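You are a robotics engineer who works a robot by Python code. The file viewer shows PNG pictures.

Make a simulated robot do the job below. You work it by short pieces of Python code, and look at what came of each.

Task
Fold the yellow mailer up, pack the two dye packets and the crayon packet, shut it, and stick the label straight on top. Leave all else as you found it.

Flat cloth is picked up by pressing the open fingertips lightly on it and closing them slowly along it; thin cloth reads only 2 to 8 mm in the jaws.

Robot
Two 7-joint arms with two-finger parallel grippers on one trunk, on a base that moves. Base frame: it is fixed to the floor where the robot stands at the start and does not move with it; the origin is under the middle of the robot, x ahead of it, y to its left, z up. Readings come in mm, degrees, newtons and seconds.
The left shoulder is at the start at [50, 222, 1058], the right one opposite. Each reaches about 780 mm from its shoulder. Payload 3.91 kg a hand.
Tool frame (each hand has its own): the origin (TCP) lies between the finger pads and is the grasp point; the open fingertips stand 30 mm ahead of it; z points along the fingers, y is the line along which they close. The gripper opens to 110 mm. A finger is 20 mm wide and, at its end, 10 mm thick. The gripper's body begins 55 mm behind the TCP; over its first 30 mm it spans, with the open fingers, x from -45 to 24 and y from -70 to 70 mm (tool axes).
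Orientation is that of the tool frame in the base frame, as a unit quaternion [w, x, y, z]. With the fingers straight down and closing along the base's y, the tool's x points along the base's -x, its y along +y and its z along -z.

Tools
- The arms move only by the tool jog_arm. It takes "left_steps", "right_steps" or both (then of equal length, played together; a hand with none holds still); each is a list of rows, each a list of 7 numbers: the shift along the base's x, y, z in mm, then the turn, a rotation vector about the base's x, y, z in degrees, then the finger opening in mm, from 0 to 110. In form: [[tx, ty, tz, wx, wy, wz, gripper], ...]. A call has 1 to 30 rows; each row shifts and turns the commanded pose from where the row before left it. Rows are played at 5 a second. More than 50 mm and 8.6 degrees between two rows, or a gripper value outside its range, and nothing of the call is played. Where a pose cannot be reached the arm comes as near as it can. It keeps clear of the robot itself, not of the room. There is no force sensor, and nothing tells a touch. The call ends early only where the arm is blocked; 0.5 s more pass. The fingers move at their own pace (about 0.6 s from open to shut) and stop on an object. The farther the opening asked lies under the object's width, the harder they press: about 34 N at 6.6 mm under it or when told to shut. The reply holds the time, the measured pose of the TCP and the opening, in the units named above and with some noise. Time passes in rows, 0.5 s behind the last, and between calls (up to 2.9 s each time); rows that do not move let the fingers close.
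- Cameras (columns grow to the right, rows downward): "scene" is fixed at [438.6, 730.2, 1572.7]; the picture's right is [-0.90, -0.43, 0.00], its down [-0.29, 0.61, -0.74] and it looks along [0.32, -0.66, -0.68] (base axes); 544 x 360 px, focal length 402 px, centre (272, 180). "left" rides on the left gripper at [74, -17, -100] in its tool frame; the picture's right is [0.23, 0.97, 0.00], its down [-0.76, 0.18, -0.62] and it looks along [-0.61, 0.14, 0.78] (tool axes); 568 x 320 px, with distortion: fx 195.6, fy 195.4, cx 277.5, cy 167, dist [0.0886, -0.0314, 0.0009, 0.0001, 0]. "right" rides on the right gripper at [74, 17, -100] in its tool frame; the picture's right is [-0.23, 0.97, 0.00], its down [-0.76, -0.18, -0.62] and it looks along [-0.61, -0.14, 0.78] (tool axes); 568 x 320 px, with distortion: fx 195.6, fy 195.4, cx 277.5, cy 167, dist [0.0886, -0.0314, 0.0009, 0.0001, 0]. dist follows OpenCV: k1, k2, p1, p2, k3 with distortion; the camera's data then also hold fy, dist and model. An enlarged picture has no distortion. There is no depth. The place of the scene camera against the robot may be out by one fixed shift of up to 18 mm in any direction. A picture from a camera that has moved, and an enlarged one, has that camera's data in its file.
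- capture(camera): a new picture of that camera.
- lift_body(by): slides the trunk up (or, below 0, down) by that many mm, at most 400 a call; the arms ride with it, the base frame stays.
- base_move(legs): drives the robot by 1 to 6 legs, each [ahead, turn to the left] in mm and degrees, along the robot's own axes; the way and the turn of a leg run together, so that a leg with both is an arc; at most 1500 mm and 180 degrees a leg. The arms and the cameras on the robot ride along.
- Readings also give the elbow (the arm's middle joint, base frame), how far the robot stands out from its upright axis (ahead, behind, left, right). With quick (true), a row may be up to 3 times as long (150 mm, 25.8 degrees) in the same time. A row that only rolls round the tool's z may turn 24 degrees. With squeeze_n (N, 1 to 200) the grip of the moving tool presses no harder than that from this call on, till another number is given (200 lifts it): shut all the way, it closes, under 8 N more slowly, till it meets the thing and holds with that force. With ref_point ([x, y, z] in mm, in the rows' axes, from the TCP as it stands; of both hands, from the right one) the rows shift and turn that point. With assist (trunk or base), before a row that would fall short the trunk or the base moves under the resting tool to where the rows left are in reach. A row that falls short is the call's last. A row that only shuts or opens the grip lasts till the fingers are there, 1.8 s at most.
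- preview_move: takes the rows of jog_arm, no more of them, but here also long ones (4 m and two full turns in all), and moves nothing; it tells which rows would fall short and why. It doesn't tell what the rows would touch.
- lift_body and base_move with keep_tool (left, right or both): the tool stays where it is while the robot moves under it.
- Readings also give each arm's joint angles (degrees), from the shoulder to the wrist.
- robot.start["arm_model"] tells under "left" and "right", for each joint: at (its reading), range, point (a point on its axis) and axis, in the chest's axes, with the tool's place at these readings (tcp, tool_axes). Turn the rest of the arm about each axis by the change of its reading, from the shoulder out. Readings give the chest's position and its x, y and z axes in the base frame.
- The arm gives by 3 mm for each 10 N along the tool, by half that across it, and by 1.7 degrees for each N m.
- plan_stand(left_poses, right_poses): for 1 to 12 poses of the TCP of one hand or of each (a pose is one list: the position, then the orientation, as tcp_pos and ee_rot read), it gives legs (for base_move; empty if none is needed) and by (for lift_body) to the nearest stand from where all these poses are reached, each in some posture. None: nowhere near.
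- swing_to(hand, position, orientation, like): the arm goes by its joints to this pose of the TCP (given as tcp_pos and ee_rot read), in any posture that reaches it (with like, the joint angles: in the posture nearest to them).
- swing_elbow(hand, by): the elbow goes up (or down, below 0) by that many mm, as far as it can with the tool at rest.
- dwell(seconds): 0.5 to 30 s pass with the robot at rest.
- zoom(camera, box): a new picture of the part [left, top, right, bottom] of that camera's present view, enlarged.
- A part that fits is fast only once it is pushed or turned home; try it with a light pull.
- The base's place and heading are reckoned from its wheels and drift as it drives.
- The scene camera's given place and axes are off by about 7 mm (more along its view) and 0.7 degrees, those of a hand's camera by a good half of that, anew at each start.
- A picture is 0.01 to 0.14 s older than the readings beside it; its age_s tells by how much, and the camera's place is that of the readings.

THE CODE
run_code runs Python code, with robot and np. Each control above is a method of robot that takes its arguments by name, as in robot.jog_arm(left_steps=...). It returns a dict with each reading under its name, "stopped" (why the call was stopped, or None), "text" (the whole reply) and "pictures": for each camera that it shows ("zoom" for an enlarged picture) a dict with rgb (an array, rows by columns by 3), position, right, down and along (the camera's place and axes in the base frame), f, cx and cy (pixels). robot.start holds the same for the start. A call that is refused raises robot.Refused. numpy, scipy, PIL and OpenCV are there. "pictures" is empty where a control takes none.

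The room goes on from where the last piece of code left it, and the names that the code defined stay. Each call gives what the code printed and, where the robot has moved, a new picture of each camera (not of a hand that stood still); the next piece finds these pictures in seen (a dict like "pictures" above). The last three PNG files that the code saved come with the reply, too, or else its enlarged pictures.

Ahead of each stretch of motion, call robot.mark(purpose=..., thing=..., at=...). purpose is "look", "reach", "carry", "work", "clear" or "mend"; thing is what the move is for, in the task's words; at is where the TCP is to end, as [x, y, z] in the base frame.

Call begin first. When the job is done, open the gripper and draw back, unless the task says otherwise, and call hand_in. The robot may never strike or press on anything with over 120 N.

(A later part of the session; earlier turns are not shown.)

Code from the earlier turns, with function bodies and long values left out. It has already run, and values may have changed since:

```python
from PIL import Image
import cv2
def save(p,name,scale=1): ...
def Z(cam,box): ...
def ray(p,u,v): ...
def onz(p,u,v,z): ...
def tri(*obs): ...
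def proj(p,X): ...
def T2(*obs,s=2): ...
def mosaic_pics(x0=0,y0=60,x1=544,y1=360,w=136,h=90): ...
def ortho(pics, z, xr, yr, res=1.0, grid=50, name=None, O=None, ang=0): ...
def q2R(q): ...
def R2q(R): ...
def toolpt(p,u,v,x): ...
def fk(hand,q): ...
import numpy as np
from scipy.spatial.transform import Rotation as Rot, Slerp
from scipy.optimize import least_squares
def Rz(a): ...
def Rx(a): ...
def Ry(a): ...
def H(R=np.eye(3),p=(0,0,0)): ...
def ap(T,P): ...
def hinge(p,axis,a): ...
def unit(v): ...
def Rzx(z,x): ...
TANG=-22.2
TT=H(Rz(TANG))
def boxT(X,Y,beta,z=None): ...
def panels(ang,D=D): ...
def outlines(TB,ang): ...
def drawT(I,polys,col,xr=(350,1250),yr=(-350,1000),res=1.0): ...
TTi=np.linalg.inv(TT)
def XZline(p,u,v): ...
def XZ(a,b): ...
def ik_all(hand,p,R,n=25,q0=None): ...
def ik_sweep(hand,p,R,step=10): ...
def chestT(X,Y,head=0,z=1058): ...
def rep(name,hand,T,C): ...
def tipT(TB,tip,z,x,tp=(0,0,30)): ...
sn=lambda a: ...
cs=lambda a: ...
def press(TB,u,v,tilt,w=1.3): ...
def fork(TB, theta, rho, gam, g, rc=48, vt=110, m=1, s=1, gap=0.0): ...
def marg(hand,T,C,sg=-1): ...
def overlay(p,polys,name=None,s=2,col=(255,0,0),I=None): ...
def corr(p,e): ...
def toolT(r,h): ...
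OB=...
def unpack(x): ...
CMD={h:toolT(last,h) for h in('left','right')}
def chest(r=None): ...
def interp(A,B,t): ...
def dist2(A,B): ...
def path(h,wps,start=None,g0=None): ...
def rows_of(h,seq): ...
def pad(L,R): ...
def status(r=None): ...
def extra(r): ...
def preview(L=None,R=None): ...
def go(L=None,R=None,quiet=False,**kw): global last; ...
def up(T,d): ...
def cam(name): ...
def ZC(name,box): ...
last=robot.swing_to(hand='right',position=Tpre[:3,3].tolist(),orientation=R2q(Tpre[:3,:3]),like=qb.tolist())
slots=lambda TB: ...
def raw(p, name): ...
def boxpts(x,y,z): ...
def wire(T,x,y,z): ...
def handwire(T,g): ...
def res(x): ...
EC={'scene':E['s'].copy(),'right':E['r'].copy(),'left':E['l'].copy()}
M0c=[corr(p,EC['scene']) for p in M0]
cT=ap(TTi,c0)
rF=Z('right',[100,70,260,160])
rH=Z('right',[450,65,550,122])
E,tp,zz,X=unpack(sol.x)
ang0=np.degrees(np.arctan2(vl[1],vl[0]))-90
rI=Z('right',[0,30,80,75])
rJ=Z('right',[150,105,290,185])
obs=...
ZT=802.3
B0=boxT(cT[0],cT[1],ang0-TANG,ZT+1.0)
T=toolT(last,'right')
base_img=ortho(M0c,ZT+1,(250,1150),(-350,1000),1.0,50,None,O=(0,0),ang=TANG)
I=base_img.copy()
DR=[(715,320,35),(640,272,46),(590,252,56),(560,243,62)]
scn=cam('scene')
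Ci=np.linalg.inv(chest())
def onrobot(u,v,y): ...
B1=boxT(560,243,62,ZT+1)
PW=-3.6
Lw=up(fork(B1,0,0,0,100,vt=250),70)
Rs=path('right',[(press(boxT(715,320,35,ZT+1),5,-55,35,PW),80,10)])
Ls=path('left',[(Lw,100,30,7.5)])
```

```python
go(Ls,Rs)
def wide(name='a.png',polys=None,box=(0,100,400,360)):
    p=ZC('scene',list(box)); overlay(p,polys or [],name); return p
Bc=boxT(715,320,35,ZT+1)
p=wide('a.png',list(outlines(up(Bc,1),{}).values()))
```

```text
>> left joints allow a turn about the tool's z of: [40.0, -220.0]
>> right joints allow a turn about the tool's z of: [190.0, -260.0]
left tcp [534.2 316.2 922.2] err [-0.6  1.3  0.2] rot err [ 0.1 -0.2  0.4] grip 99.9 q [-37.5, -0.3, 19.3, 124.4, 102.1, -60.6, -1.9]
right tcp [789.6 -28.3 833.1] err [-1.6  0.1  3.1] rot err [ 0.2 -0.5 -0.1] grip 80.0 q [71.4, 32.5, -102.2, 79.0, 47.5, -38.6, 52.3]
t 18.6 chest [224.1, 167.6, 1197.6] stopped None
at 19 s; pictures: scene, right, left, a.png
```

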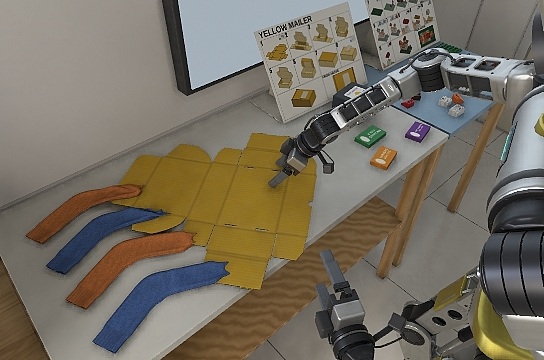

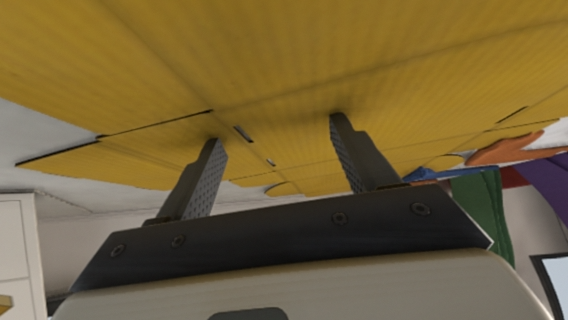

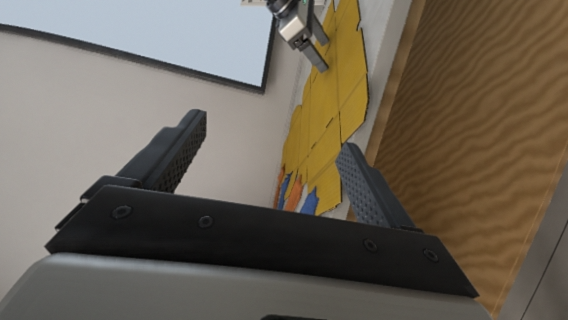

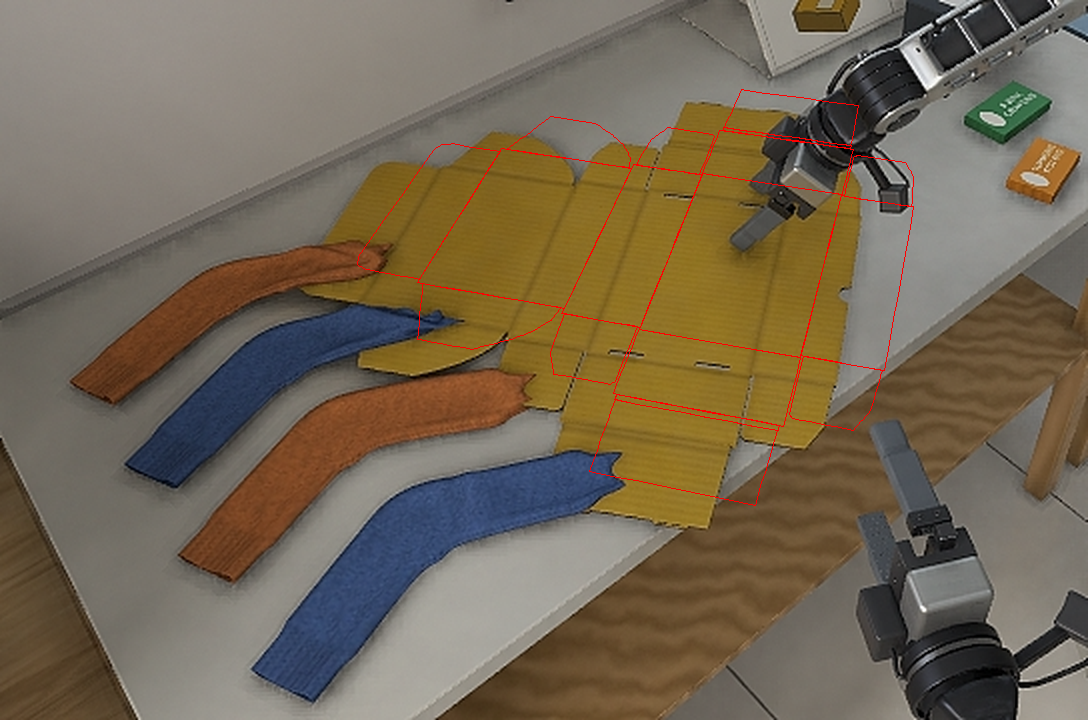

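```python
def mos(): return [corr(p,EC['scene']) for p in mosaic_pics(0,100,450,360)]
M1=mos()
I0=ortho(M0c,ZT+3,(450,1200),(0,1000),0.8,50,None,O=(0,0),ang=TANG)
I1=ortho(M1,ZT+3,(450,1200),(0,1000),0.8,50,'a.png',O=(0,0),ang=TANG)
Image.blend(I0,I1,0.5).save('b.png')
def sockmasks(pics):
    I=np.array(ortho(pics,ZT+4,(500,1150),(400,1000),1.0,0,None,O=(0,0),ang=TANG)); hsv=cv2.cvtColor(I,cv2.COLOR_RGB2HSV)
    h_,s_,v_=[hsv[...,i].astype(int) for i in range(3)]
    out=[]
    for nm,m in(('blue',(h_>100)&(h_<120)&(s_>80)),('orange',(h_>3)&(h_<15)&(s_>140))):
        m=cv2.morphologyEx(m.astype(np.uint8),cv2.MORPH_OPEN,np.ones((3,3)))
        n,lab,st,cen=cv2.connectedComponentsWithStats(m)
        for i in range(1,n):
            if st[i,4]>4000:
                r_,c_=np.nonzero(lab==i);P=np.stack([1150-r_,1000-c_],1).astype(float)
                w_,v=np.linalg.eigh(np.cov(P.T));a=np.degrees(np.arctan2(v[0,1],v[1,1]));a=(a+90)%180-90
                out.append((P.mean(0),a,len(P),nm,P))
    out.sort(key=lambda k:k[0][0]);return out
SK0=sockmasks(M0c)
def sockrep(pics):
    SK=sockmasks(pics)
    for k in SK:
        k0=min([q for q in SK0 if q[3]==k[3]],key=lambda q:np.linalg.norm(q[0]-k[0]))
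        print(k[3],'was',k0[0],'now',k[0],'shift',k[0]-k0[0],round(np.linalg.norm(k[0]-k0[0]),1),'turn',round(k[1]-k0[1],1),'area',k0[2],k[2],'Y range',k[4][:,1].min(),k[4][:,1].max())
    return SK
SK1=sockrep(M1)
```

```text
blue was [673.1 779.9] now [637.6 719.9] shift [-35.5 -60. ] 69.7 turn 4.2 area 19273 19665 Y range 561.0 872.0
orange was [792.  779.6] now [763.9 722. ] shift [-28.2 -57.6] 64.1 turn 5.3 area 19753 20425 Y range 567.0 875.0
blue was [916.5 790. ] now [884.6 738.2] shift [-31.9 -51.8] 60.9 turn 5.4 area 17687 17764 Y range 584.0 876.0
orange was [1034.   779.8] now [1000.1  735. ] shift [-33.9 -44.9] 56.2 turn 6.2 area 19037 18674 Y range 578.0 882.0
at 19 s; pictures: a.png, b.png
```

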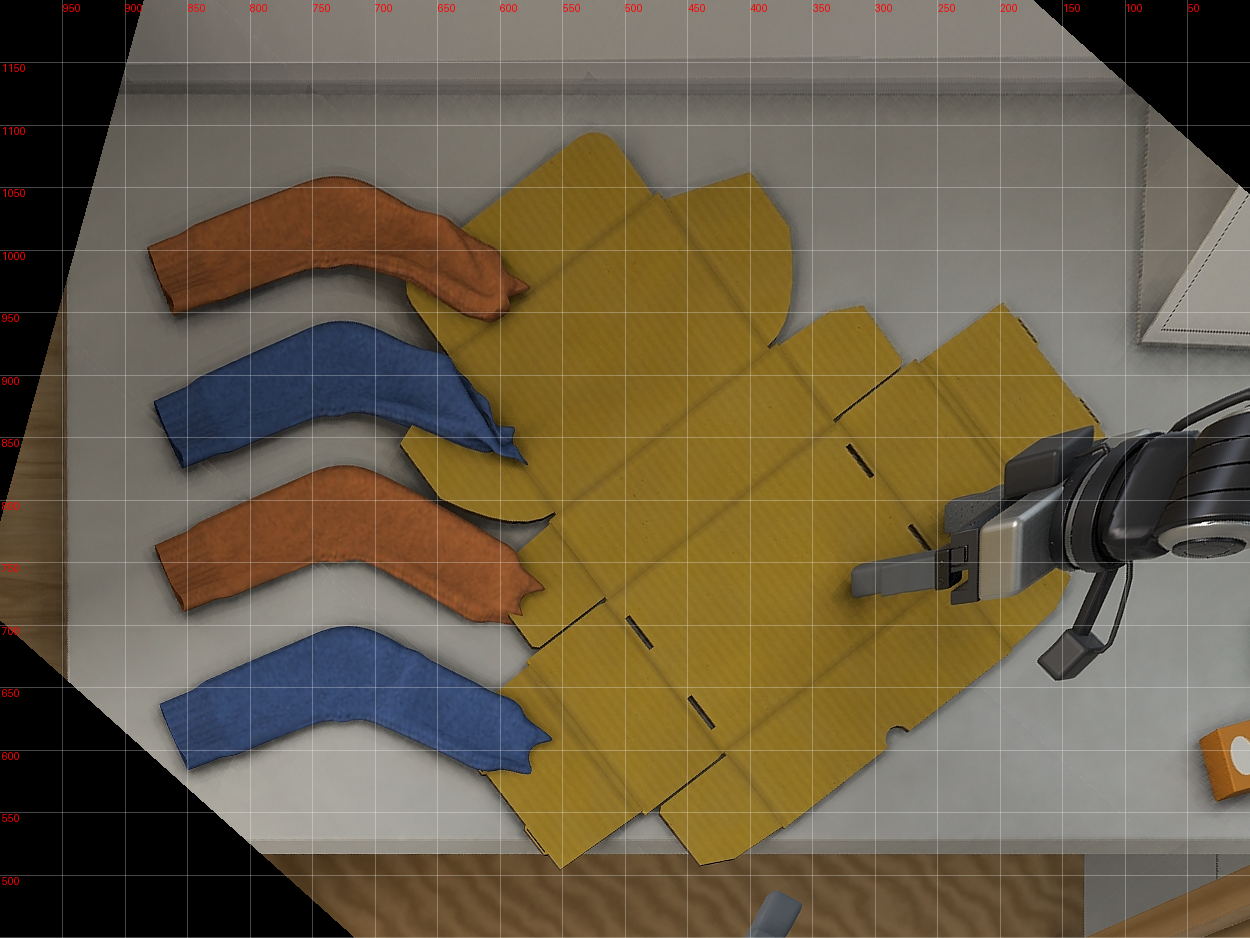

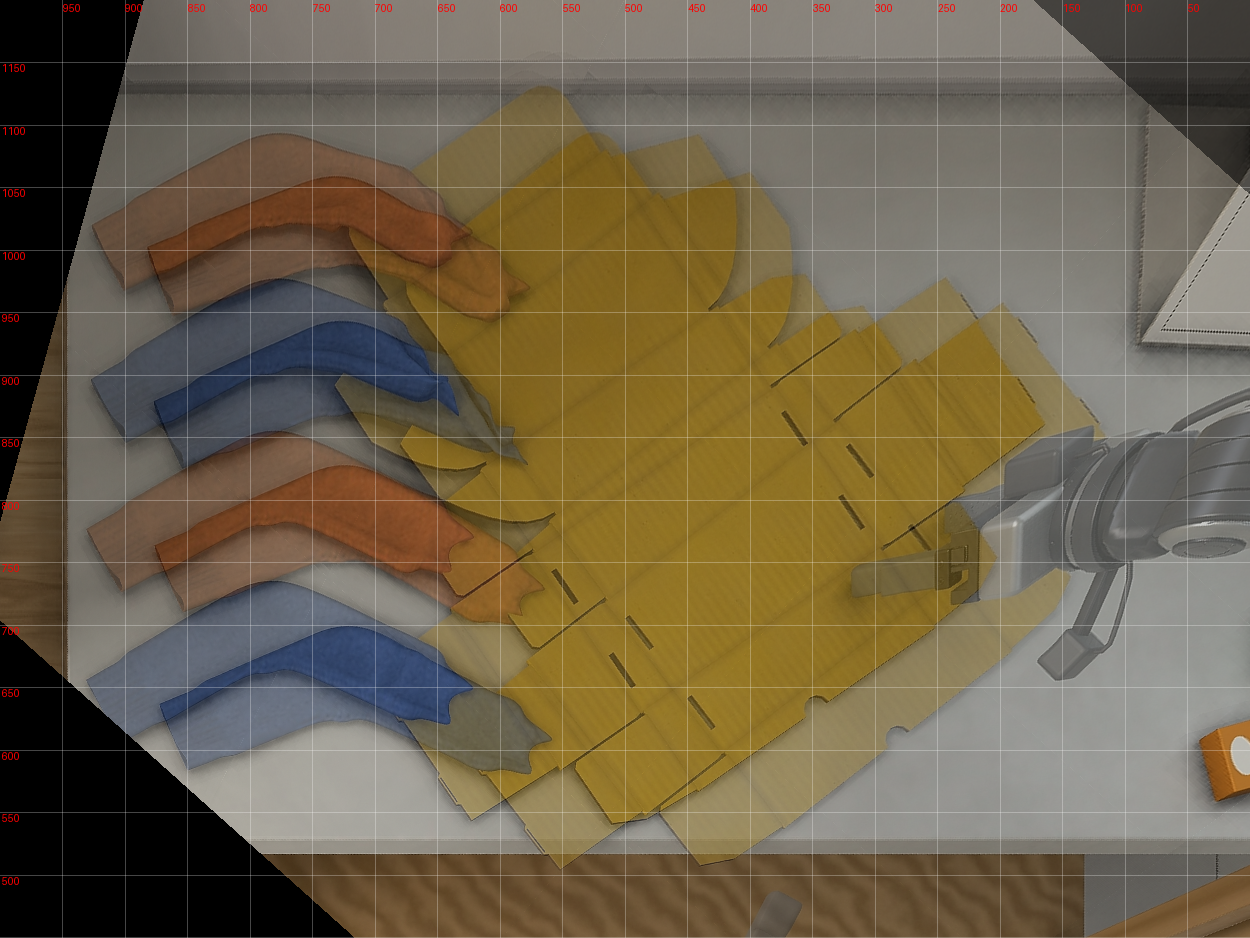

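```python
a=ZC('scene',[175,245,250,295]); b=ZC('scene',[95,170,205,250]); c=ZC('left',[265,160,355,215])
save(a,'a.png',2);save(b,'b.png',2)
Image.fromarray(c['rgb']).resize((1136,638),Image.LANCZOS).rotate(-90,expand=True).save('c.png')
```

```text
at 19 s; pictures: a.png, b.png, c.png
```

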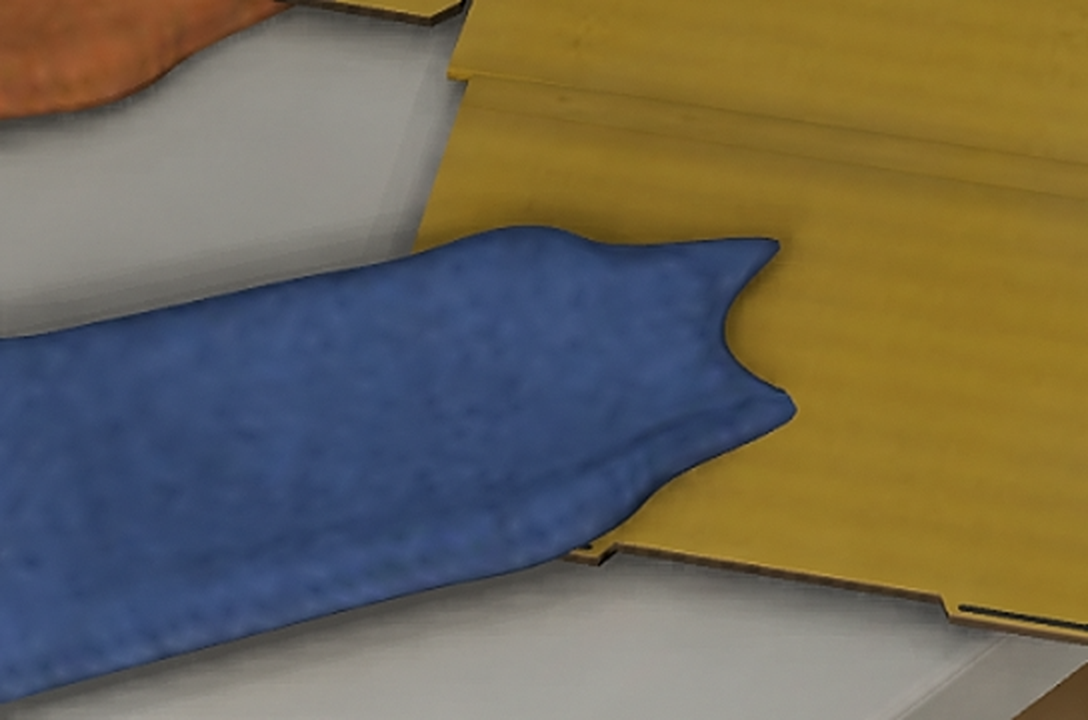

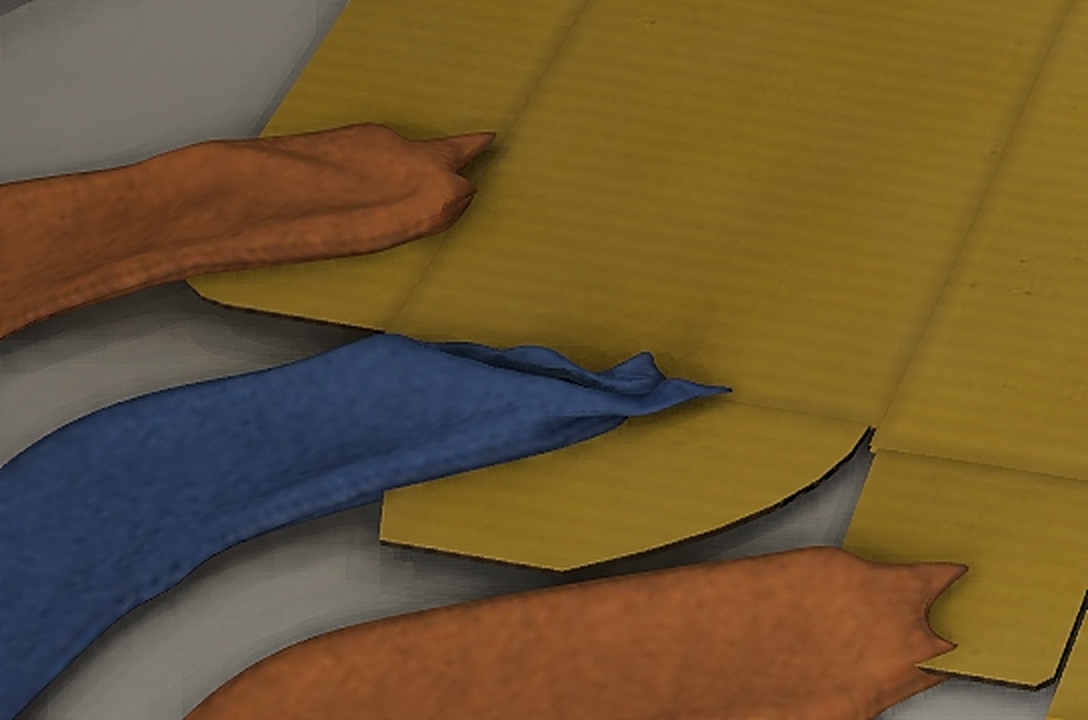

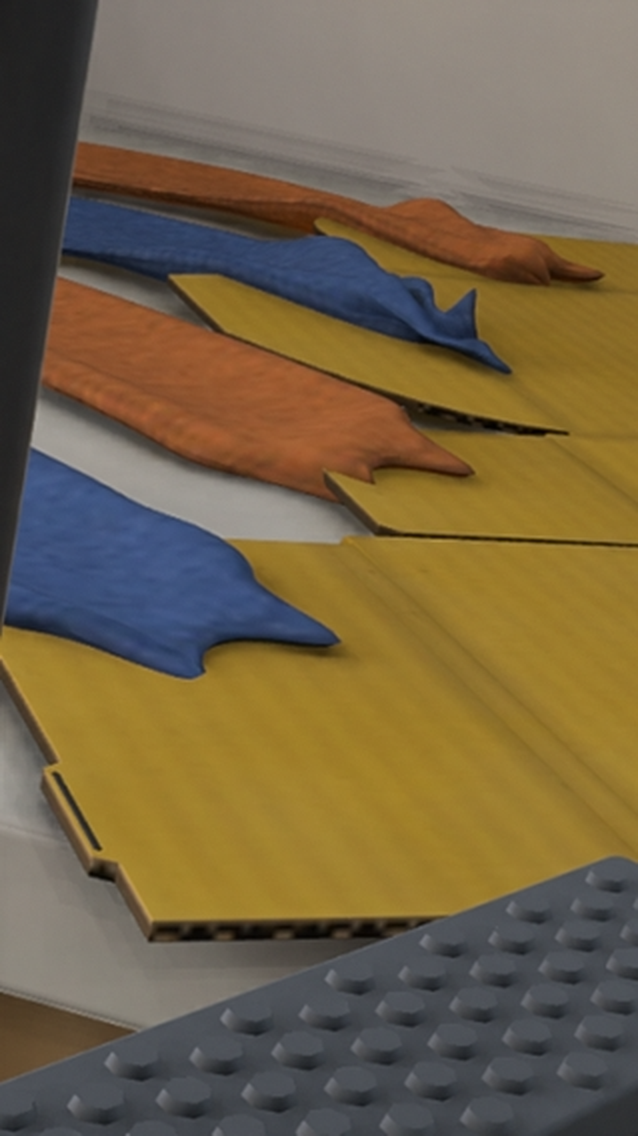

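```python
from scipy.spatial import cKDTree
from matplotlib.path import Path as MPath
```

```text
Traceback (most recent call last):
  File "code33", line 3, in <module>
    from matplotlib.path import Path as MPath
ModuleNotFoundError: No module named 'matplotlib'
at 19 s; pictures: none, as the robot has not moved
```

```python
from scipy import ndimage as ndi
def blankmask(X_,Y_,b,ang={}):
    m=np.zeros((900,1200),np.uint8)
    for P in outlines(boxT(X_,Y_,b),ang).values():
        Q=ap(TTi,P); cv2.fillPoly(m,[np.round(np.stack([Q[:,1]+100,Q[:,0]-300],1)).astype(np.int32)],1)
    return m
def sdist(m): return ndi.distance_transform_edt(1-m)-ndi.distance_transform_edt(m)
for pose in[(730.5,375.6,38),(730,320,38),(730,330,34),(720,320,36),(730,310,38),(740,330,32)]:
    sd=sdist(blankmask(*pose))
    card=np.array([[925,88],[1000,86],[920,40],[918,0]])
    print(pose,[round(sd[(k[4][:,0]-300).astype(int),(k[4][:,1]+100).astype(int)].min()) for k in SK0],'card',round(sd[card[:,0]-300,card[:,1]+100].min()))
def pinchT(X_,Y_,z,tilt,yaw,camup):
    d=np.array([cs(yaw),sn(yaw),0]);zt=d*sn(tilt)+np.array([0,0,-cs(tilt)])
    return tipT(TT,(X_,Y_,z),zt,d if camup else -d,(-10 if camup else 10,0,30))
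for (Xr,Yr,hd) in[(250,570,-10),(250,520,-15),(250,600,0),(240,480,-25)]:
  for zc in(1020,1080):
    C=chestT(Xr,Yr,hd,zc)
    print(Xr,Yr,hd,zc,[[int(marg('left',pinchT(*p,ZT+3,t,5,False),C)) for p in((1000,740),(1015,860),(620,740),(650,860))] for t in(30,40,48)],
      int(marg('right',press(boxT(730,320,38),-20,20,20),C)))
```

```text
(730.5, 375.6, 38) [6, -5, -26, -13] card 66
(730, 320, 38) [53, 37, 22, 22] card 23
(730, 330, 34) [28, 47, 11, 15] card 30
(720, 320, 36) [51, 38, 26, 28] card 28
(730, 310, 38) [61, 44, 31, 30] card 15
(740, 330, 32) [19, 61, 11, 11] card 23
250 570 -10 1020 [[38, -1, -1, 0], [54, 46, -1, -1], [56, 57, -1, -1]] 40
250 570 -10 1080 [[34, -1, -1, 3], [51, 42, -1, -1], [56, 52, -1, -1]] 41
250 520 -15 1020 [[50, 30, -1, 3], [55, 50, -1, -1], [59, 60, -1, -1]] 44
250 520 -15 1080 [[47, 25, -1, 5], [60, 46, -1, 1], [65, 55, -1, 0]] 45
250 600 0 1020 [[-1, -1, 3, 6], [28, -1, -1, 0], [35, 39, -1, -1]] 32
250 600 0 1080 [[-1, -1, 6, 9], [-1, -1, 2, 4], [32, 31, 1, 2]] 33
240 480 -25 1020 [[50, 34, -1, 7], [56, 52, -1, 3], [62, 62, -1, 1]] 36
240 480 -25 1080 [[55, 30, -1, 10], [62, 49, -1, 7], [67, 57, -1, 6]] 35
at 19 s; pictures: none, as the robot has not moved
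```

```python
T0=up(CMD['right'],-3.5); T1=up(T0,TT[:3,:3]@np.array([-5,-54,0]))
robot.mark(purpose='carry',thing='yellow mailer',at=T1[:3,3].tolist())
go(R=path('right',[(T0,80,5),(T1,80,7)]))
M2=mos()
ortho(M2,ZT+2,(450,1200),(0,1000),0.8,50,'a.png',O=(0,0),ang=TANG); SK2=sockrep(M2)
```

```text
>> right joints allow a turn about the tool's z of: [200.0, -270.0]
left tcp [534.  316.5 922.3] err [-0.8  1.6  0.3] rot err [0.2 0.1 0.4] grip 99.9 q [-37.5, -0.3, 19.3, 124.3, 102.1, -60.6, -1.9]
right tcp [766.9 -73.6 833. ] err [0.8 2.9 6.5] rot err [ 0.2 -0.9  0.2] grip 79.7 q [71.5, 41.3, -103.5, 85.1, 46.7, -35.4, 50.7]
t 20.9 chest [224.2, 168.2, 1198.4] stopped None
blue was [673.1 779.9] now [608.4 681.1] shift [-64.7 -98.8] 118.1 turn 5.9 area 19273 19051 Y range 523.0 831.0
orange was [792.  779.6] now [740.7 695.7] shift [-51.3 -84. ] 98.4 turn 9.0 area 19753 19839 Y range 542.0 846.0
blue was [916.5 790. ] now [859.8 717.8] shift [-56.7 -72.2] 91.8 turn 10.4 area 17687 17172 Y range 567.0 852.0
orange was [1034.   779.8] now [975.  723.9] shift [-59.  -55.9] 81.3 turn 12.7 area 19037 18180 Y range 571.0 865.0
at 21 s; pictures: scene, right, a.png
```

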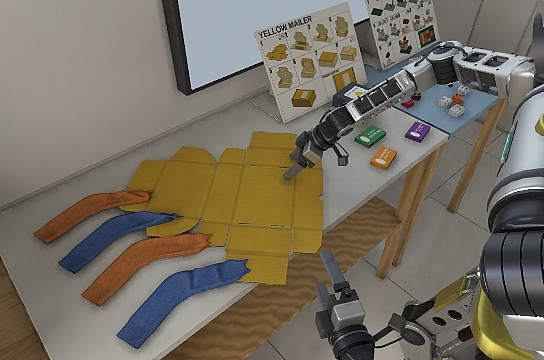

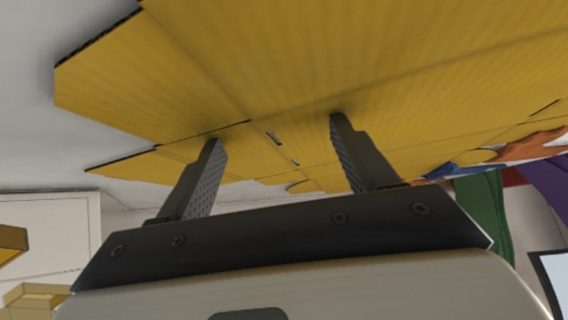

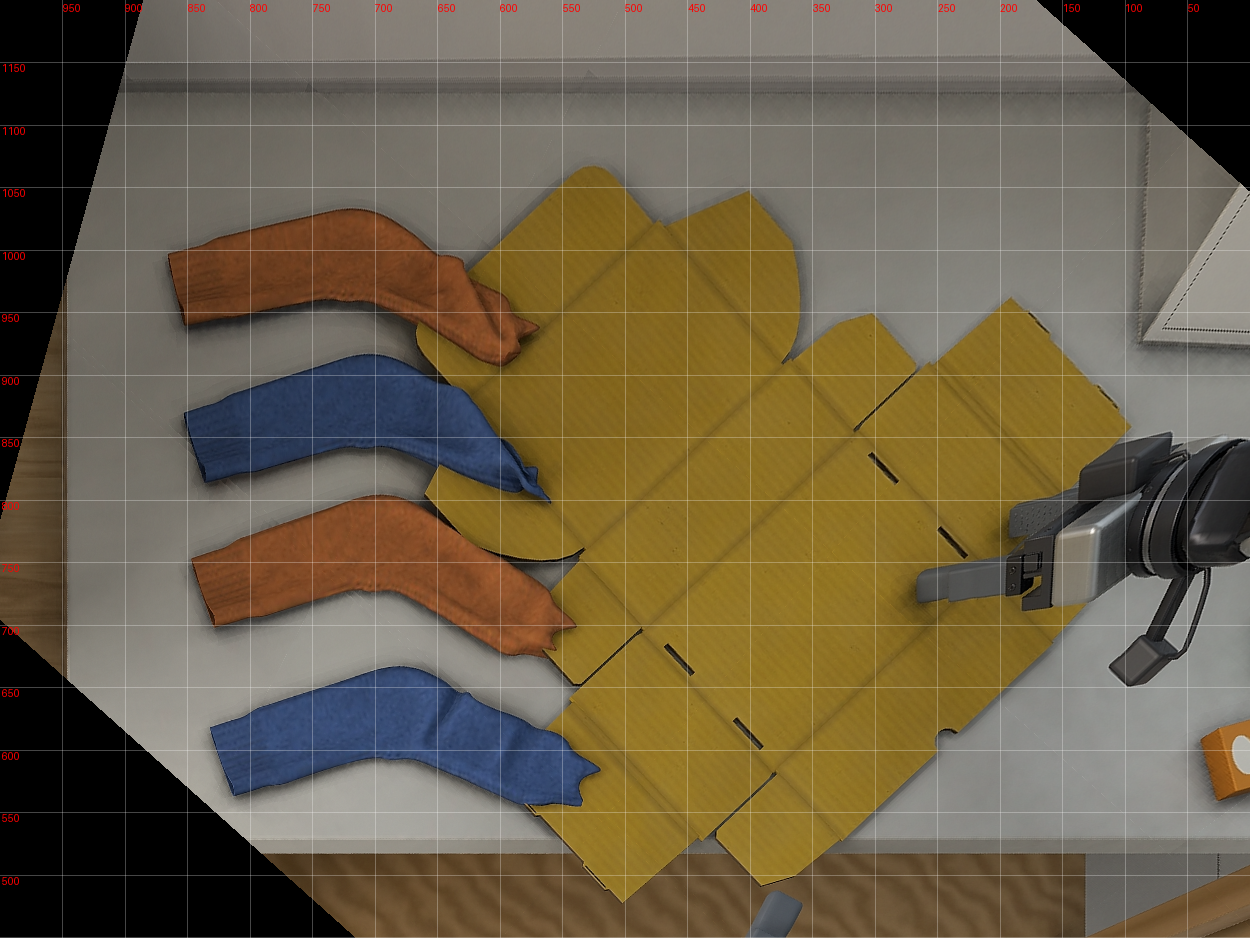

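```python
pose=(719.4,347.3,43.2)
sd=sdist(blankmask(*pose))
for off in[(0,0),(0,10),(10,10),(0,15)]:
    print(off,[round(sd[(k[4][:,0]-300+off[0]).astype(int),(k[4][:,1]+100+off[1]).astype(int)].min()) for k in SK0])
def cuff(k):
    P=k[4]; ym=P[:,1].max(); 
    A=P[(P[:,1]>ym-45)&(P[:,1]<ym-25)].mean(0); Bq=P[(P[:,1]>ym-110)&(P[:,1]<ym-90)].mean(0); d=unit(A-Bq)
    s=(P-A)@d; end=np.percentile(s[s>0],97)
    return A+d*(end-40), np.degrees(np.arctan2(d[1],d[0]))
for a,b in zip(SK2,SK0): print(cuff(a),cuff(b))
for (Xr,Yr,hd) in[(240,480,-25),(240,440,-25),(235,440,-35),(230,400,-35),(250,480,-12)]:
  for zc in(1060,1120):
    C=chestT(Xr,Yr,hd,zc)
    print(Xr,Yr,hd,zc,[[int(marg('left',pinchT(*p,ZT+3,t,15,False),C)) for p in((975,815),(1005,875))] for t in(40,48)],
      [[int(marg('left',pinchT(*p,ZT+3,t,15,False),C)) for p in((595,785),(645,880))] for t in(0,20)],
      int(marg('right',press(boxT(*pose),-20,20,20),C)))
```

```text
(0, 0) [59, -13, -11, 18]
(0, 10) [67, -6, -3, 24]
(10, 10) [64, -11, -9, 32]
(0, 15) [71, -2, 2, 28]
(array([602.8, 784.9]), np.float64(107.22075906058585)) (array([652.5, 882.7]), np.float64(118.31462446156655))
(array([737.4, 799.9]), np.float64(107.49491141549836)) (array([771.4, 882.5]), np.float64(118.35316572026977))
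(array([852.5, 806.6]), np.float64(106.30767836798447)) (array([891.1, 879.2]), np.float64(119.04781906481027))
(array([976.3, 820.1]), np.float64(102.25674661768224)) (array([1012.2,  878.9]), np.float64(116.92986764236983))
240 480 -25 1060 [[57, 54], [62, 63]] [[8, 30], [-1, 15]] 34
240 480 -25 1120 [[64, 48], [67, 56]] [[12, 33], [-1, 18]] 33
240 440 -25 1060 [[62, 47], [66, 56]] [[13, 37], [-1, 21]] 28
240 440 -25 1120 [[64, 40], [70, 49]] [[16, 39], [3, 25]] 27
235 440 -35 1060 [[52, 52], [53, 60]] [[13, 38], [0, 23]] -1
235 440 -35 1120 [[57, 46], [59, 54]] [[16, 38], [4, 26]] -1
230 400 -35 1060 [[52, 38], [55, 49]] [[20, 47], [7, 32]] -1
230 400 -35 1120 [[60, 29], [63, 41]] [[23, 39], [11, 35]] -1
250 480 -12 1060 [[61, 41], [65, 52]] [[13, 33], [-1, 17]] 41
250 480 -12 1120 [[57, 33], [64, 45]] [[16, 36], [1, 20]] 44
at 21 s; pictures: none, as the robot has not moved
```

```python
def robpose(r=None):
    r=r or last; C=TTi@chest(r); return C[0,3],C[1,3],np.degrees(np.arctan2(C[1,0],C[0,0]))
print(robpose(), last['robot x, y, heading'])
def simlegs(p,legs):
    x,y,h=p
    for s,t in legs:
        if abs(t)<1e-6: x+=s*cs(h);y+=s*sn(h)
        else:
            r=s/np.radians(t);x+=r*(sn(h+t)-sn(h));y+=r*(cs(h)-cs(h+t));h+=t
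    return x,y,h
legs=[[0,62.],[150.,0],[92.,-101.]]
print(simlegs(robpose(),legs))
Tu=up(CMD['right'],115)
robot.mark(purpose='clear',thing='yellow mailer',at=Tu[:3,3].tolist())
go(R=path('right',[(Tu,110,35)]),quiet=True)
def sync():
    for h in('left','right'): CMD[h]=toolT(last,h)
robot.mark(purpose='mend',thing='socks',at=ap(TT,(965,790,830)).tolist())
last=robot.base_move(legs=legs); extra(last); sync(); status(); print(robpose())
```

```text
(np.float64(144.02736477153468), np.float64(240.44333676974142), np.float64(16.85201910279687)) [230.5, 165.4, -5.2]
(np.float64(243.91006889136466), np.float64(425.8616227815806), np.float64(-22.147980897203126))
>> right joints allow a turn about the tool's z of: [140.0, -240.0]
left tcp [723.6 222.  922. ] err [0. 0. 0.] rot err [0. 0. 0.] grip 99.9 q [-37.6, -0.2, 19.4, 124.8, 102.0, -60.5, -1.4]
right tcp [ 652.4 -227.2  941.9] err [0. 0. 0.] rot err [0. 0. 0.] grip 109.8 q [85.1, 47.3, -101.7, 97.0, 59.7, -47.6, 45.2]
t 31.0 chest [390.4, 304.0, 1195.1] stopped None
(np.float64(246.59627711700796), np.float64(428.97370095616793), np.float64(-22.718970808492138))
at 31 s; pictures: scene, right, left
```

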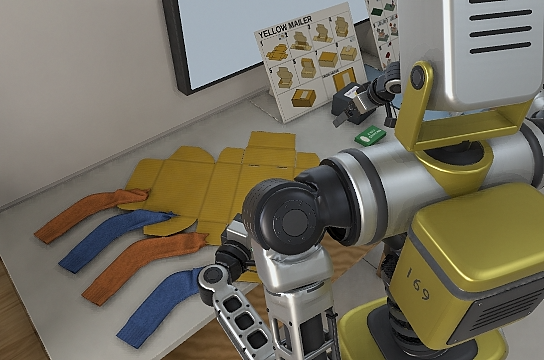

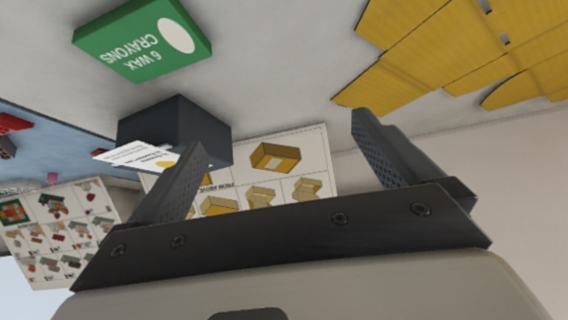

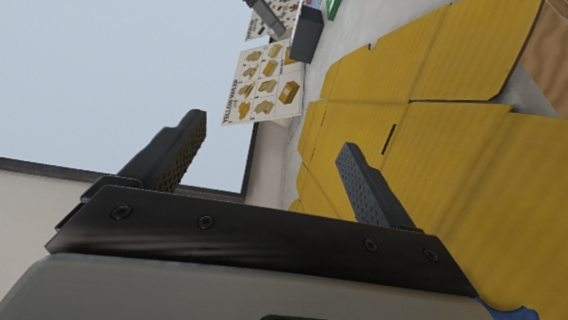

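```python
TT0=TT.copy(); OD=np.eye(4)
def movecam(p,T):
    q=dict(p);q['position']=ap(T,p['position'])
    for k in('right','down','along'): q[k]=T[:3,:3]@p[k]
    return q
def fix(p,name):
    p=corr(p,EC[name]); return movecam(p,OD) if name=='scene' else p
def cam(name): return fix(robot.capture(camera=name)['pictures'][name],name)
def ZC(name,box): return fix(Z(name,box),name)
def mos(): return [fix(p,'scene') for p in mosaic_pics(0,100,450,360)]
Bc=boxT(*pose,ZT+1)
a=ZC('left',[290,20,540,160]); b=ZC('right',[320,0,568,140])
ol=lambda TB,ang={}:list(outlines(up(TB,1),ang).values())+slots(TB)
overlay(a,ol(Bc),'a.png');overlay(b,ol(Bc),'b.png');
```

```text
at 31 s; pictures: a.png, b.png
```

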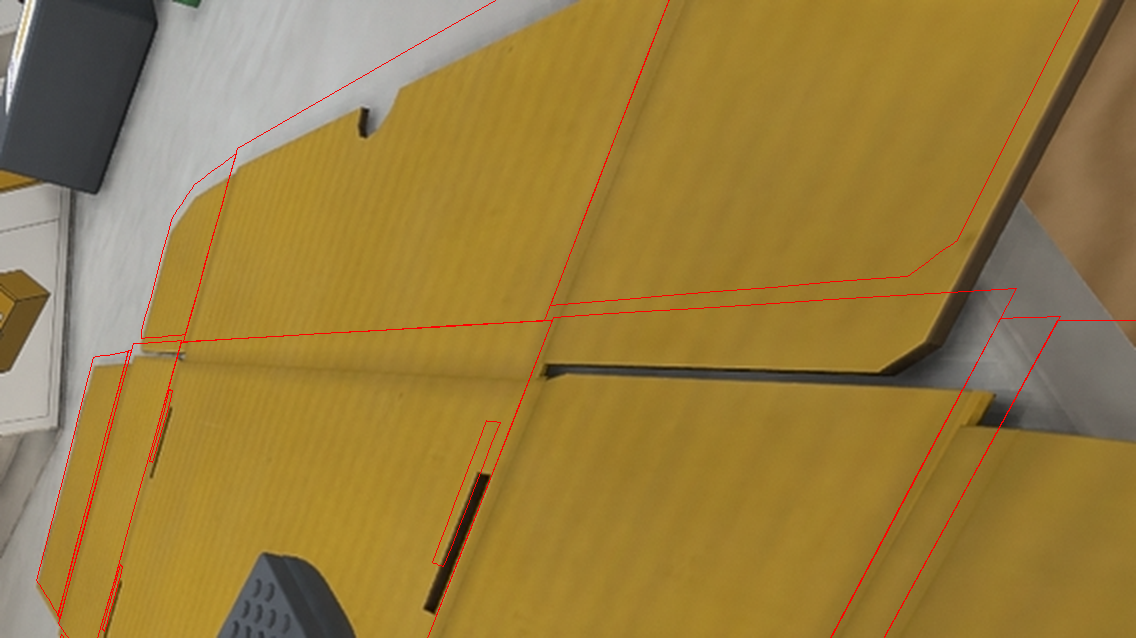

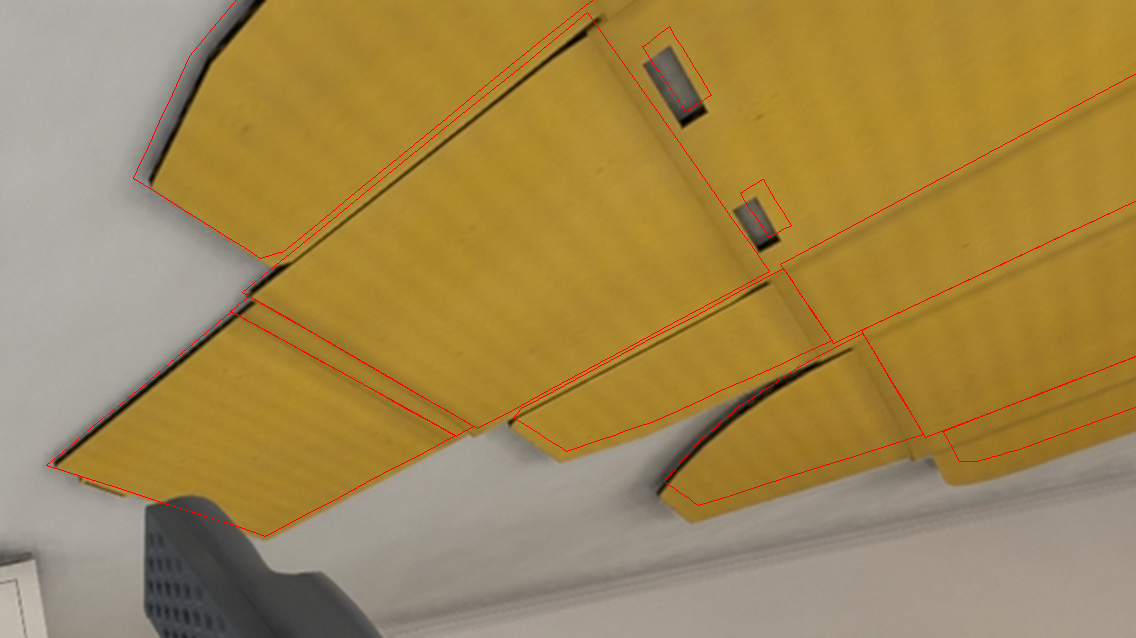

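```python
def fitbox(obs,T0,freez=False,verbose=True):
    def mk(x): return T0@H(Rz(x[2]),(x[0],x[1],x[3] if freez else 0))
    def f(x): return np.r_[np.concatenate([(proj(p,ap(mk(x),P))*2-(u,v))/max(2,2*p['f']*np.radians(.15)) for p,u,v,P in obs]),x[3]/3]
    s_=least_squares(f,np.zeros(4))
    if verbose: print('fit',s_.x,'cost',round(s_.cost,1),'max',np.abs(s_.fun).max().round(1))
    return mk(s_.x)
obs=[(a,483,474,(-56.3,111.5,1)),(a,430,611,(-24.5,111.5,1)),(a,171,408,(-56.3,-111.5,1)),(a,152,477,(-24.5,-111.5,1)),(a,361,108,(-154.5,-10.5,1)),(a,399,90,(-154.5,10.5,1)),
 (b,657,56,(-56.3,-111.5,1)),(b,694,120,(-24.5,-111.5,1)),(b,745,205,(24.5,-111.5,1)),(b,769,246,(56.3,-111.5,1)),(b,56,465,(-71,-280,1)),(b,264,538,(71,-280,1))]
fitbox(obs,Bc,True); Bf=fitbox(obs,Bc)
OD=Bf@np.linalg.inv(Bc)@OD; TT=OD@TT0; TTi=np.linalg.inv(TT); Bc=boxT(*pose,ZT+1)
print(robpose())
def grip_pt(k,back=70):
    c,a_=cuff(k); return c-np.array([cs(a_),sn(a_)])*(back-40),a_
g4,a4=grip_pt(SK2[3]); t4,b4=grip_pt(SK0[3]); print(g4,a4,t4,b4)
Rh=press(Bc,35,30,20,-4.5)
for zc in(1195,1140,1100):
    C=chest().copy();C[2,3]=zc
    print(zc,marg('right',Rh,C),marg('left',pinchT(*g4,ZT+3,45,a4-90,False),C),marg('left',pinchT(*(t4+[0,10]),ZT+3,45,b4-90,False),C),marg('left',pinchT(*grip_pt(SK2[0])[0],ZT+3,0,17,False),C))
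```

```text
fit [ 9.3 -2.3 -0.7 -2.1] cost 15.2 max 2.6
fit [ 8.6 -2.  -1.1  0. ] cost 47.4 max 5.4
(np.float64(237.6169898236405), np.float64(415.4238277303884), np.float64(-21.63420393970652))
[982.6 790.8] 102.25674661768224 [1025.8  852.1] 116.92986764236983
1195 -1 48.92844426564797 -1 27.840775512617924
1140 -1 58.7599221053709 -1 22.261774076393465
1100 -1 63.67622703091571 27.742707500242652 19.474565143970267
at 31 s; pictures: none, as the robot has not moved
```

```python
for zc in(1120,1080,1050):
    C=chest().copy();C[2,3]=zc
    print(zc,'R',[int(marg('right',pinchT(720,385,ZT-2,t,y,False),C)) for t,y in((30,0),(30,15),(15,10),(0,10))],
      'L4',[int(marg('left',pinchT(*p,ZT+3,45,y,False),C)) for p,y in((g4,12),(t4+[0,10],27),(t4+[-10,10],27))],
      'L1',[int(marg('left',pinchT(*p,ZT+3,t,y,False),C)) for p,y,t in((grip_pt(SK2[0])[0],17,0),(grip_pt(SK2[0])[0],17,15),(grip_pt(SK0[0])[0],28,0))])
```

```text
1120 R [-1, -1, -1, -1] L4 [61, -1, 31] L1 [20, 9, 39]
1080 R [-1, -1, -1, -1] L4 [65, 31, 38] L1 [18, 6, 37]
1050 R [-1, -1, -1, -1] L4 [66, 35, 42] L1 [17, 5, 38]
at 31 s; pictures: none, as the robot has not moved
```

```python
C=chest().copy();C[2,3]=1085
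for p in((720,385),(720,340),(750,320),(770,300)):
    T=pinchT(*p,ZT-2,25,10,False); Tl=np.linalg.inv(C)@T
    o=[k for k in ik_sweep('right',Tl[:3,3],Tl[:3,:3]) if k[1][5]<0]
    b_=max(o,key=lambda k:k[0]) if o else None
    print(p,ap(np.linalg.inv(Bc),ap(T,[(10,60,30),(10,-60,30)])).round(0).tolist(),b_)
```

```text
(720, 385) [[59.0, 77.0, -3.0], [-7.0, -23.0, -3.0]] (18.314572860707358, array([ 79.3,  -4.7, -93.3,  78.8,  59.2, -71. ,  56.9]), array([ 339.7, -178. ,  -55.7]))
(720, 340) [[28.0, 44.0, -3.0], [-37.0, -56.0, -3.0]] (25.90383671582083, array([ 75.3,   2.9, -87.8,  83.8,  55.8, -73.7,  51.8]), array([ 338.6, -217.3,  -75.1]))
(750, 320) [[36.0, 9.0, -3.0], [-29.0, -91.0, -3.0]] (25.344848020753773, array([ 76.2,   2.3, -87.2,  76.1,  58.7, -70.5,  45.1]), array([ 339.8, -214.4,  -70.2]))
(770, 300) [[37.0, -19.0, -3.0], [-28.0, -119.0, -3.0]] (25.421815135187558, array([ 77. ,   2.4, -87.1,  70.7,  61.3, -68.1,  39.9]), array([ 340.8, -214.8,  -65.9]))
at 31 s; pictures: none, as the robot has not moved
```

```python
Rh=pinchT(725,350,ZT+1,25,10,False)
L4=pinchT(*g4,ZT+3,45,a4-90,False)
Ls=path('left',[(up(L4,140),50,38,7)]); Rs=path('right',[(up(Rh,135),110,32)])
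preview(Ls,Rs)
robot.mark(purpose='mend',thing='far orange sock',at=L4[:3,3].tolist())
go(Ls,Rs)
if not last['stopped']:
    last=robot.lift_body(by=-110); extra(last)
    for h in CMD: CMD[h]=up(CMD[h],-110)
    status()
a=ZC('left',[120,20,440,200])
def sockpoly(k,z=5):
    m=np.zeros((900,1200),np.uint8);m[(k[4][:,0]-300).astype(int),(k[4][:,1]+100).astype(int)]=1
    c=max(cv2.findContours(m,cv2.RETR_EXTERNAL,cv2.CHAIN_APPROX_SIMPLE)[0],key=len);c=cv2.approxPolyDP(c,1.5,True)[:,0]
    return ap(TT,np.stack([c[:,1]+300,c[:,0]-100,np.full(len(c),ZT+z)],1))
overlay(a,[sockpoly(k) for k in SK2],'a.png');
```

```text
preview 14 rows: every row is in reach
>> left joints allow a turn about the tool's z of: [210.0, -260.0]
>> right joints allow a turn about the tool's z of: [150.0, -230.0]
left tcp [1210.   357.6  974. ] err [0.8 0.6 0.4] rot err [ 0.2 -0.1  0. ] grip 50.1 q [31.0, 54.0, -6.3, 69.6, 33.3, -61.4, 23.0]
right tcp [806.7  55.  967.1] err [-2.   2.9 -2.6] rot err [-0.2 -0.3  0.1] grip 109.8 q [87.2, 0.5, -97.4, 83.3, 66.7, -67.4, 57.1]
t 34.4 chest [390.4, 303.8, 1195.1] stopped None
left tcp [1209.1  358.7  865.4] err [-0.1  1.7  1.8] rot err [ 0.  -0.1  0.1] grip 50.1 q [31.0, 53.9, -6.2, 69.5, 33.3, -61.4, 23.0]
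right tcp [808.1  54.1 858.6] err [-0.6  2.  -1.1] rot err [-0.2 -0.3  0.1] grip 109.8 q [87.1, 0.5, -97.3, 83.2, 66.5, -67.5, 57.1]
t 36.3 chest [390.3, 304.3, 1085.2] stopped None
at 36 s; pictures: scene, right, left, a.png
```

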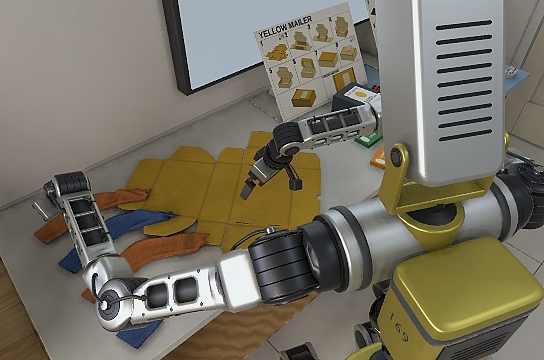

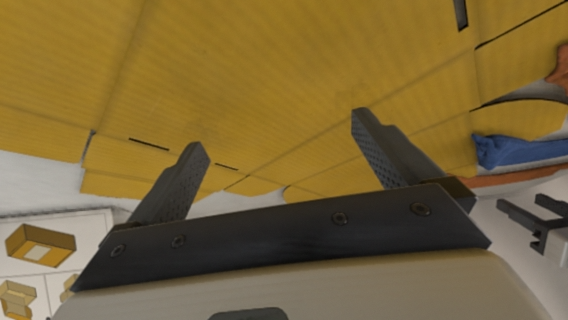

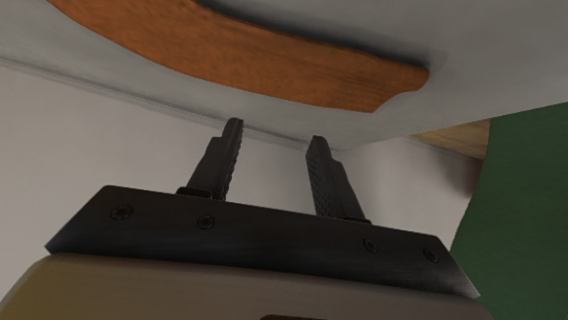

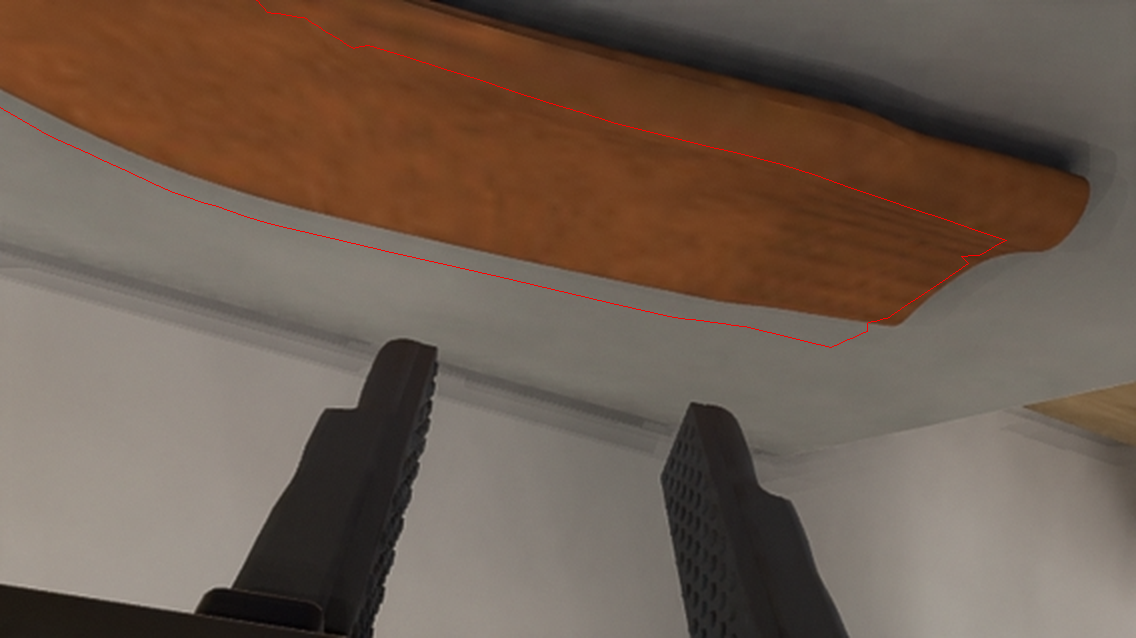

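```python
s5=ZC('scene',[15,170,135,250]); overlay(s5,handwire(toolT(last,'left'),50)+[sockpoly(k) for k in SK2],'a.png')
s6=ZC('scene',[215,140,320,210]); overlay(s6,handwire(toolT(last,'right'),110)+ol(Bc),'b.png')
r6=ZC('right',[60,0,568,260]); overlay(r6,handwire(toolT(last,'left'),50)+ol(Bc),'c.png');
```

```text
at 36 s; pictures: a.png, b.png, c.png
```

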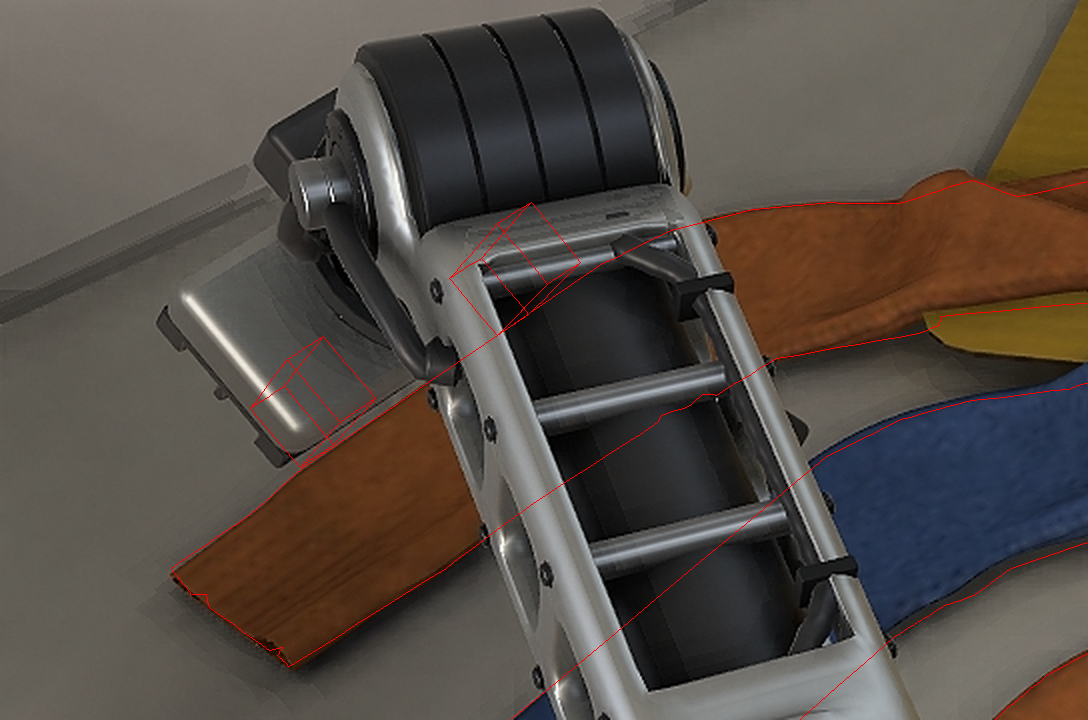

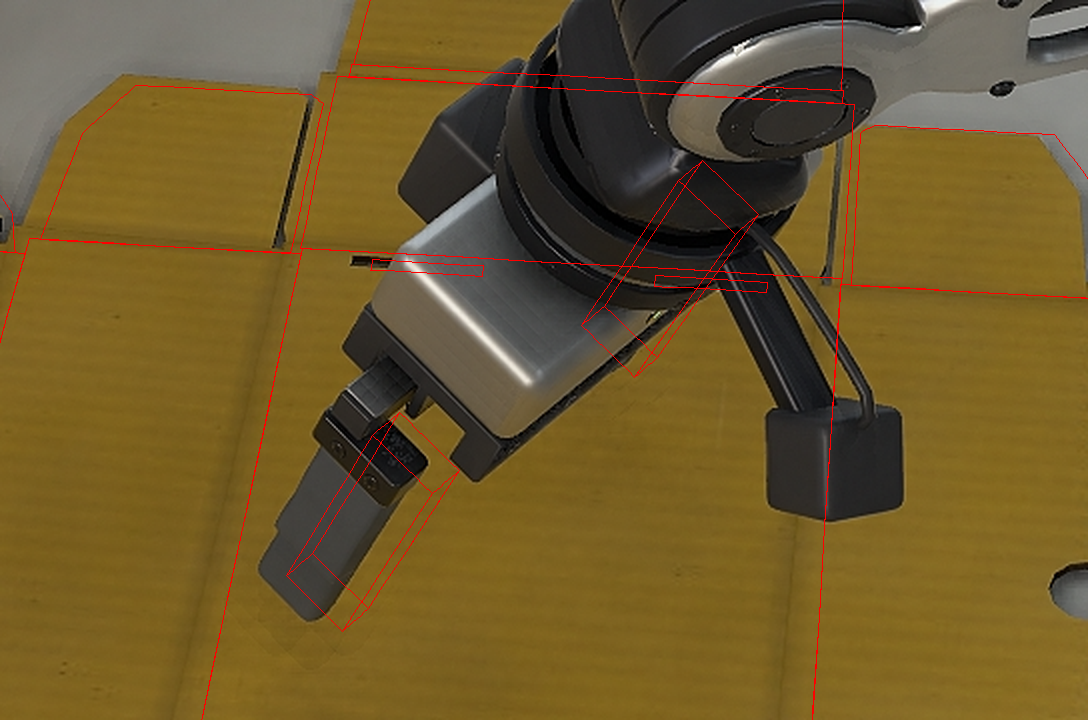

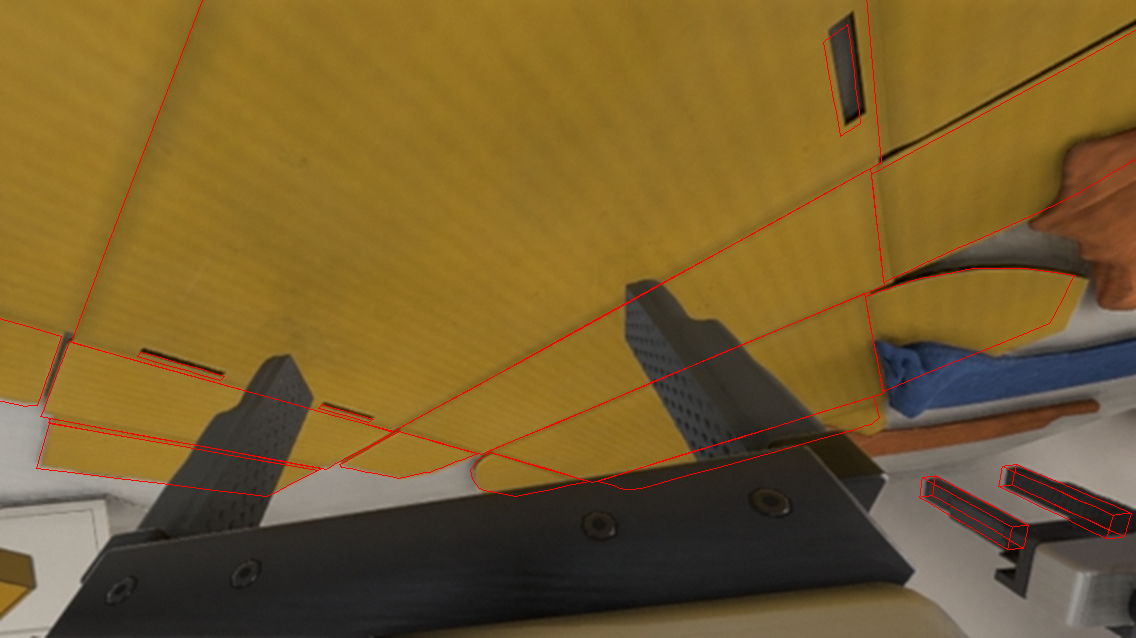

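```python
s7=ZC('scene',[215,205,305,265]); save(s7,'a.png',2)
rK=ZC('right',[420,0,520,56]); save(rK,'b.png',2)
rL=ZC('right',[110,120,260,204]); save(rL,'c.png',2)
```

```text
at 36 s; pictures: a.png, b.png, c.png
```

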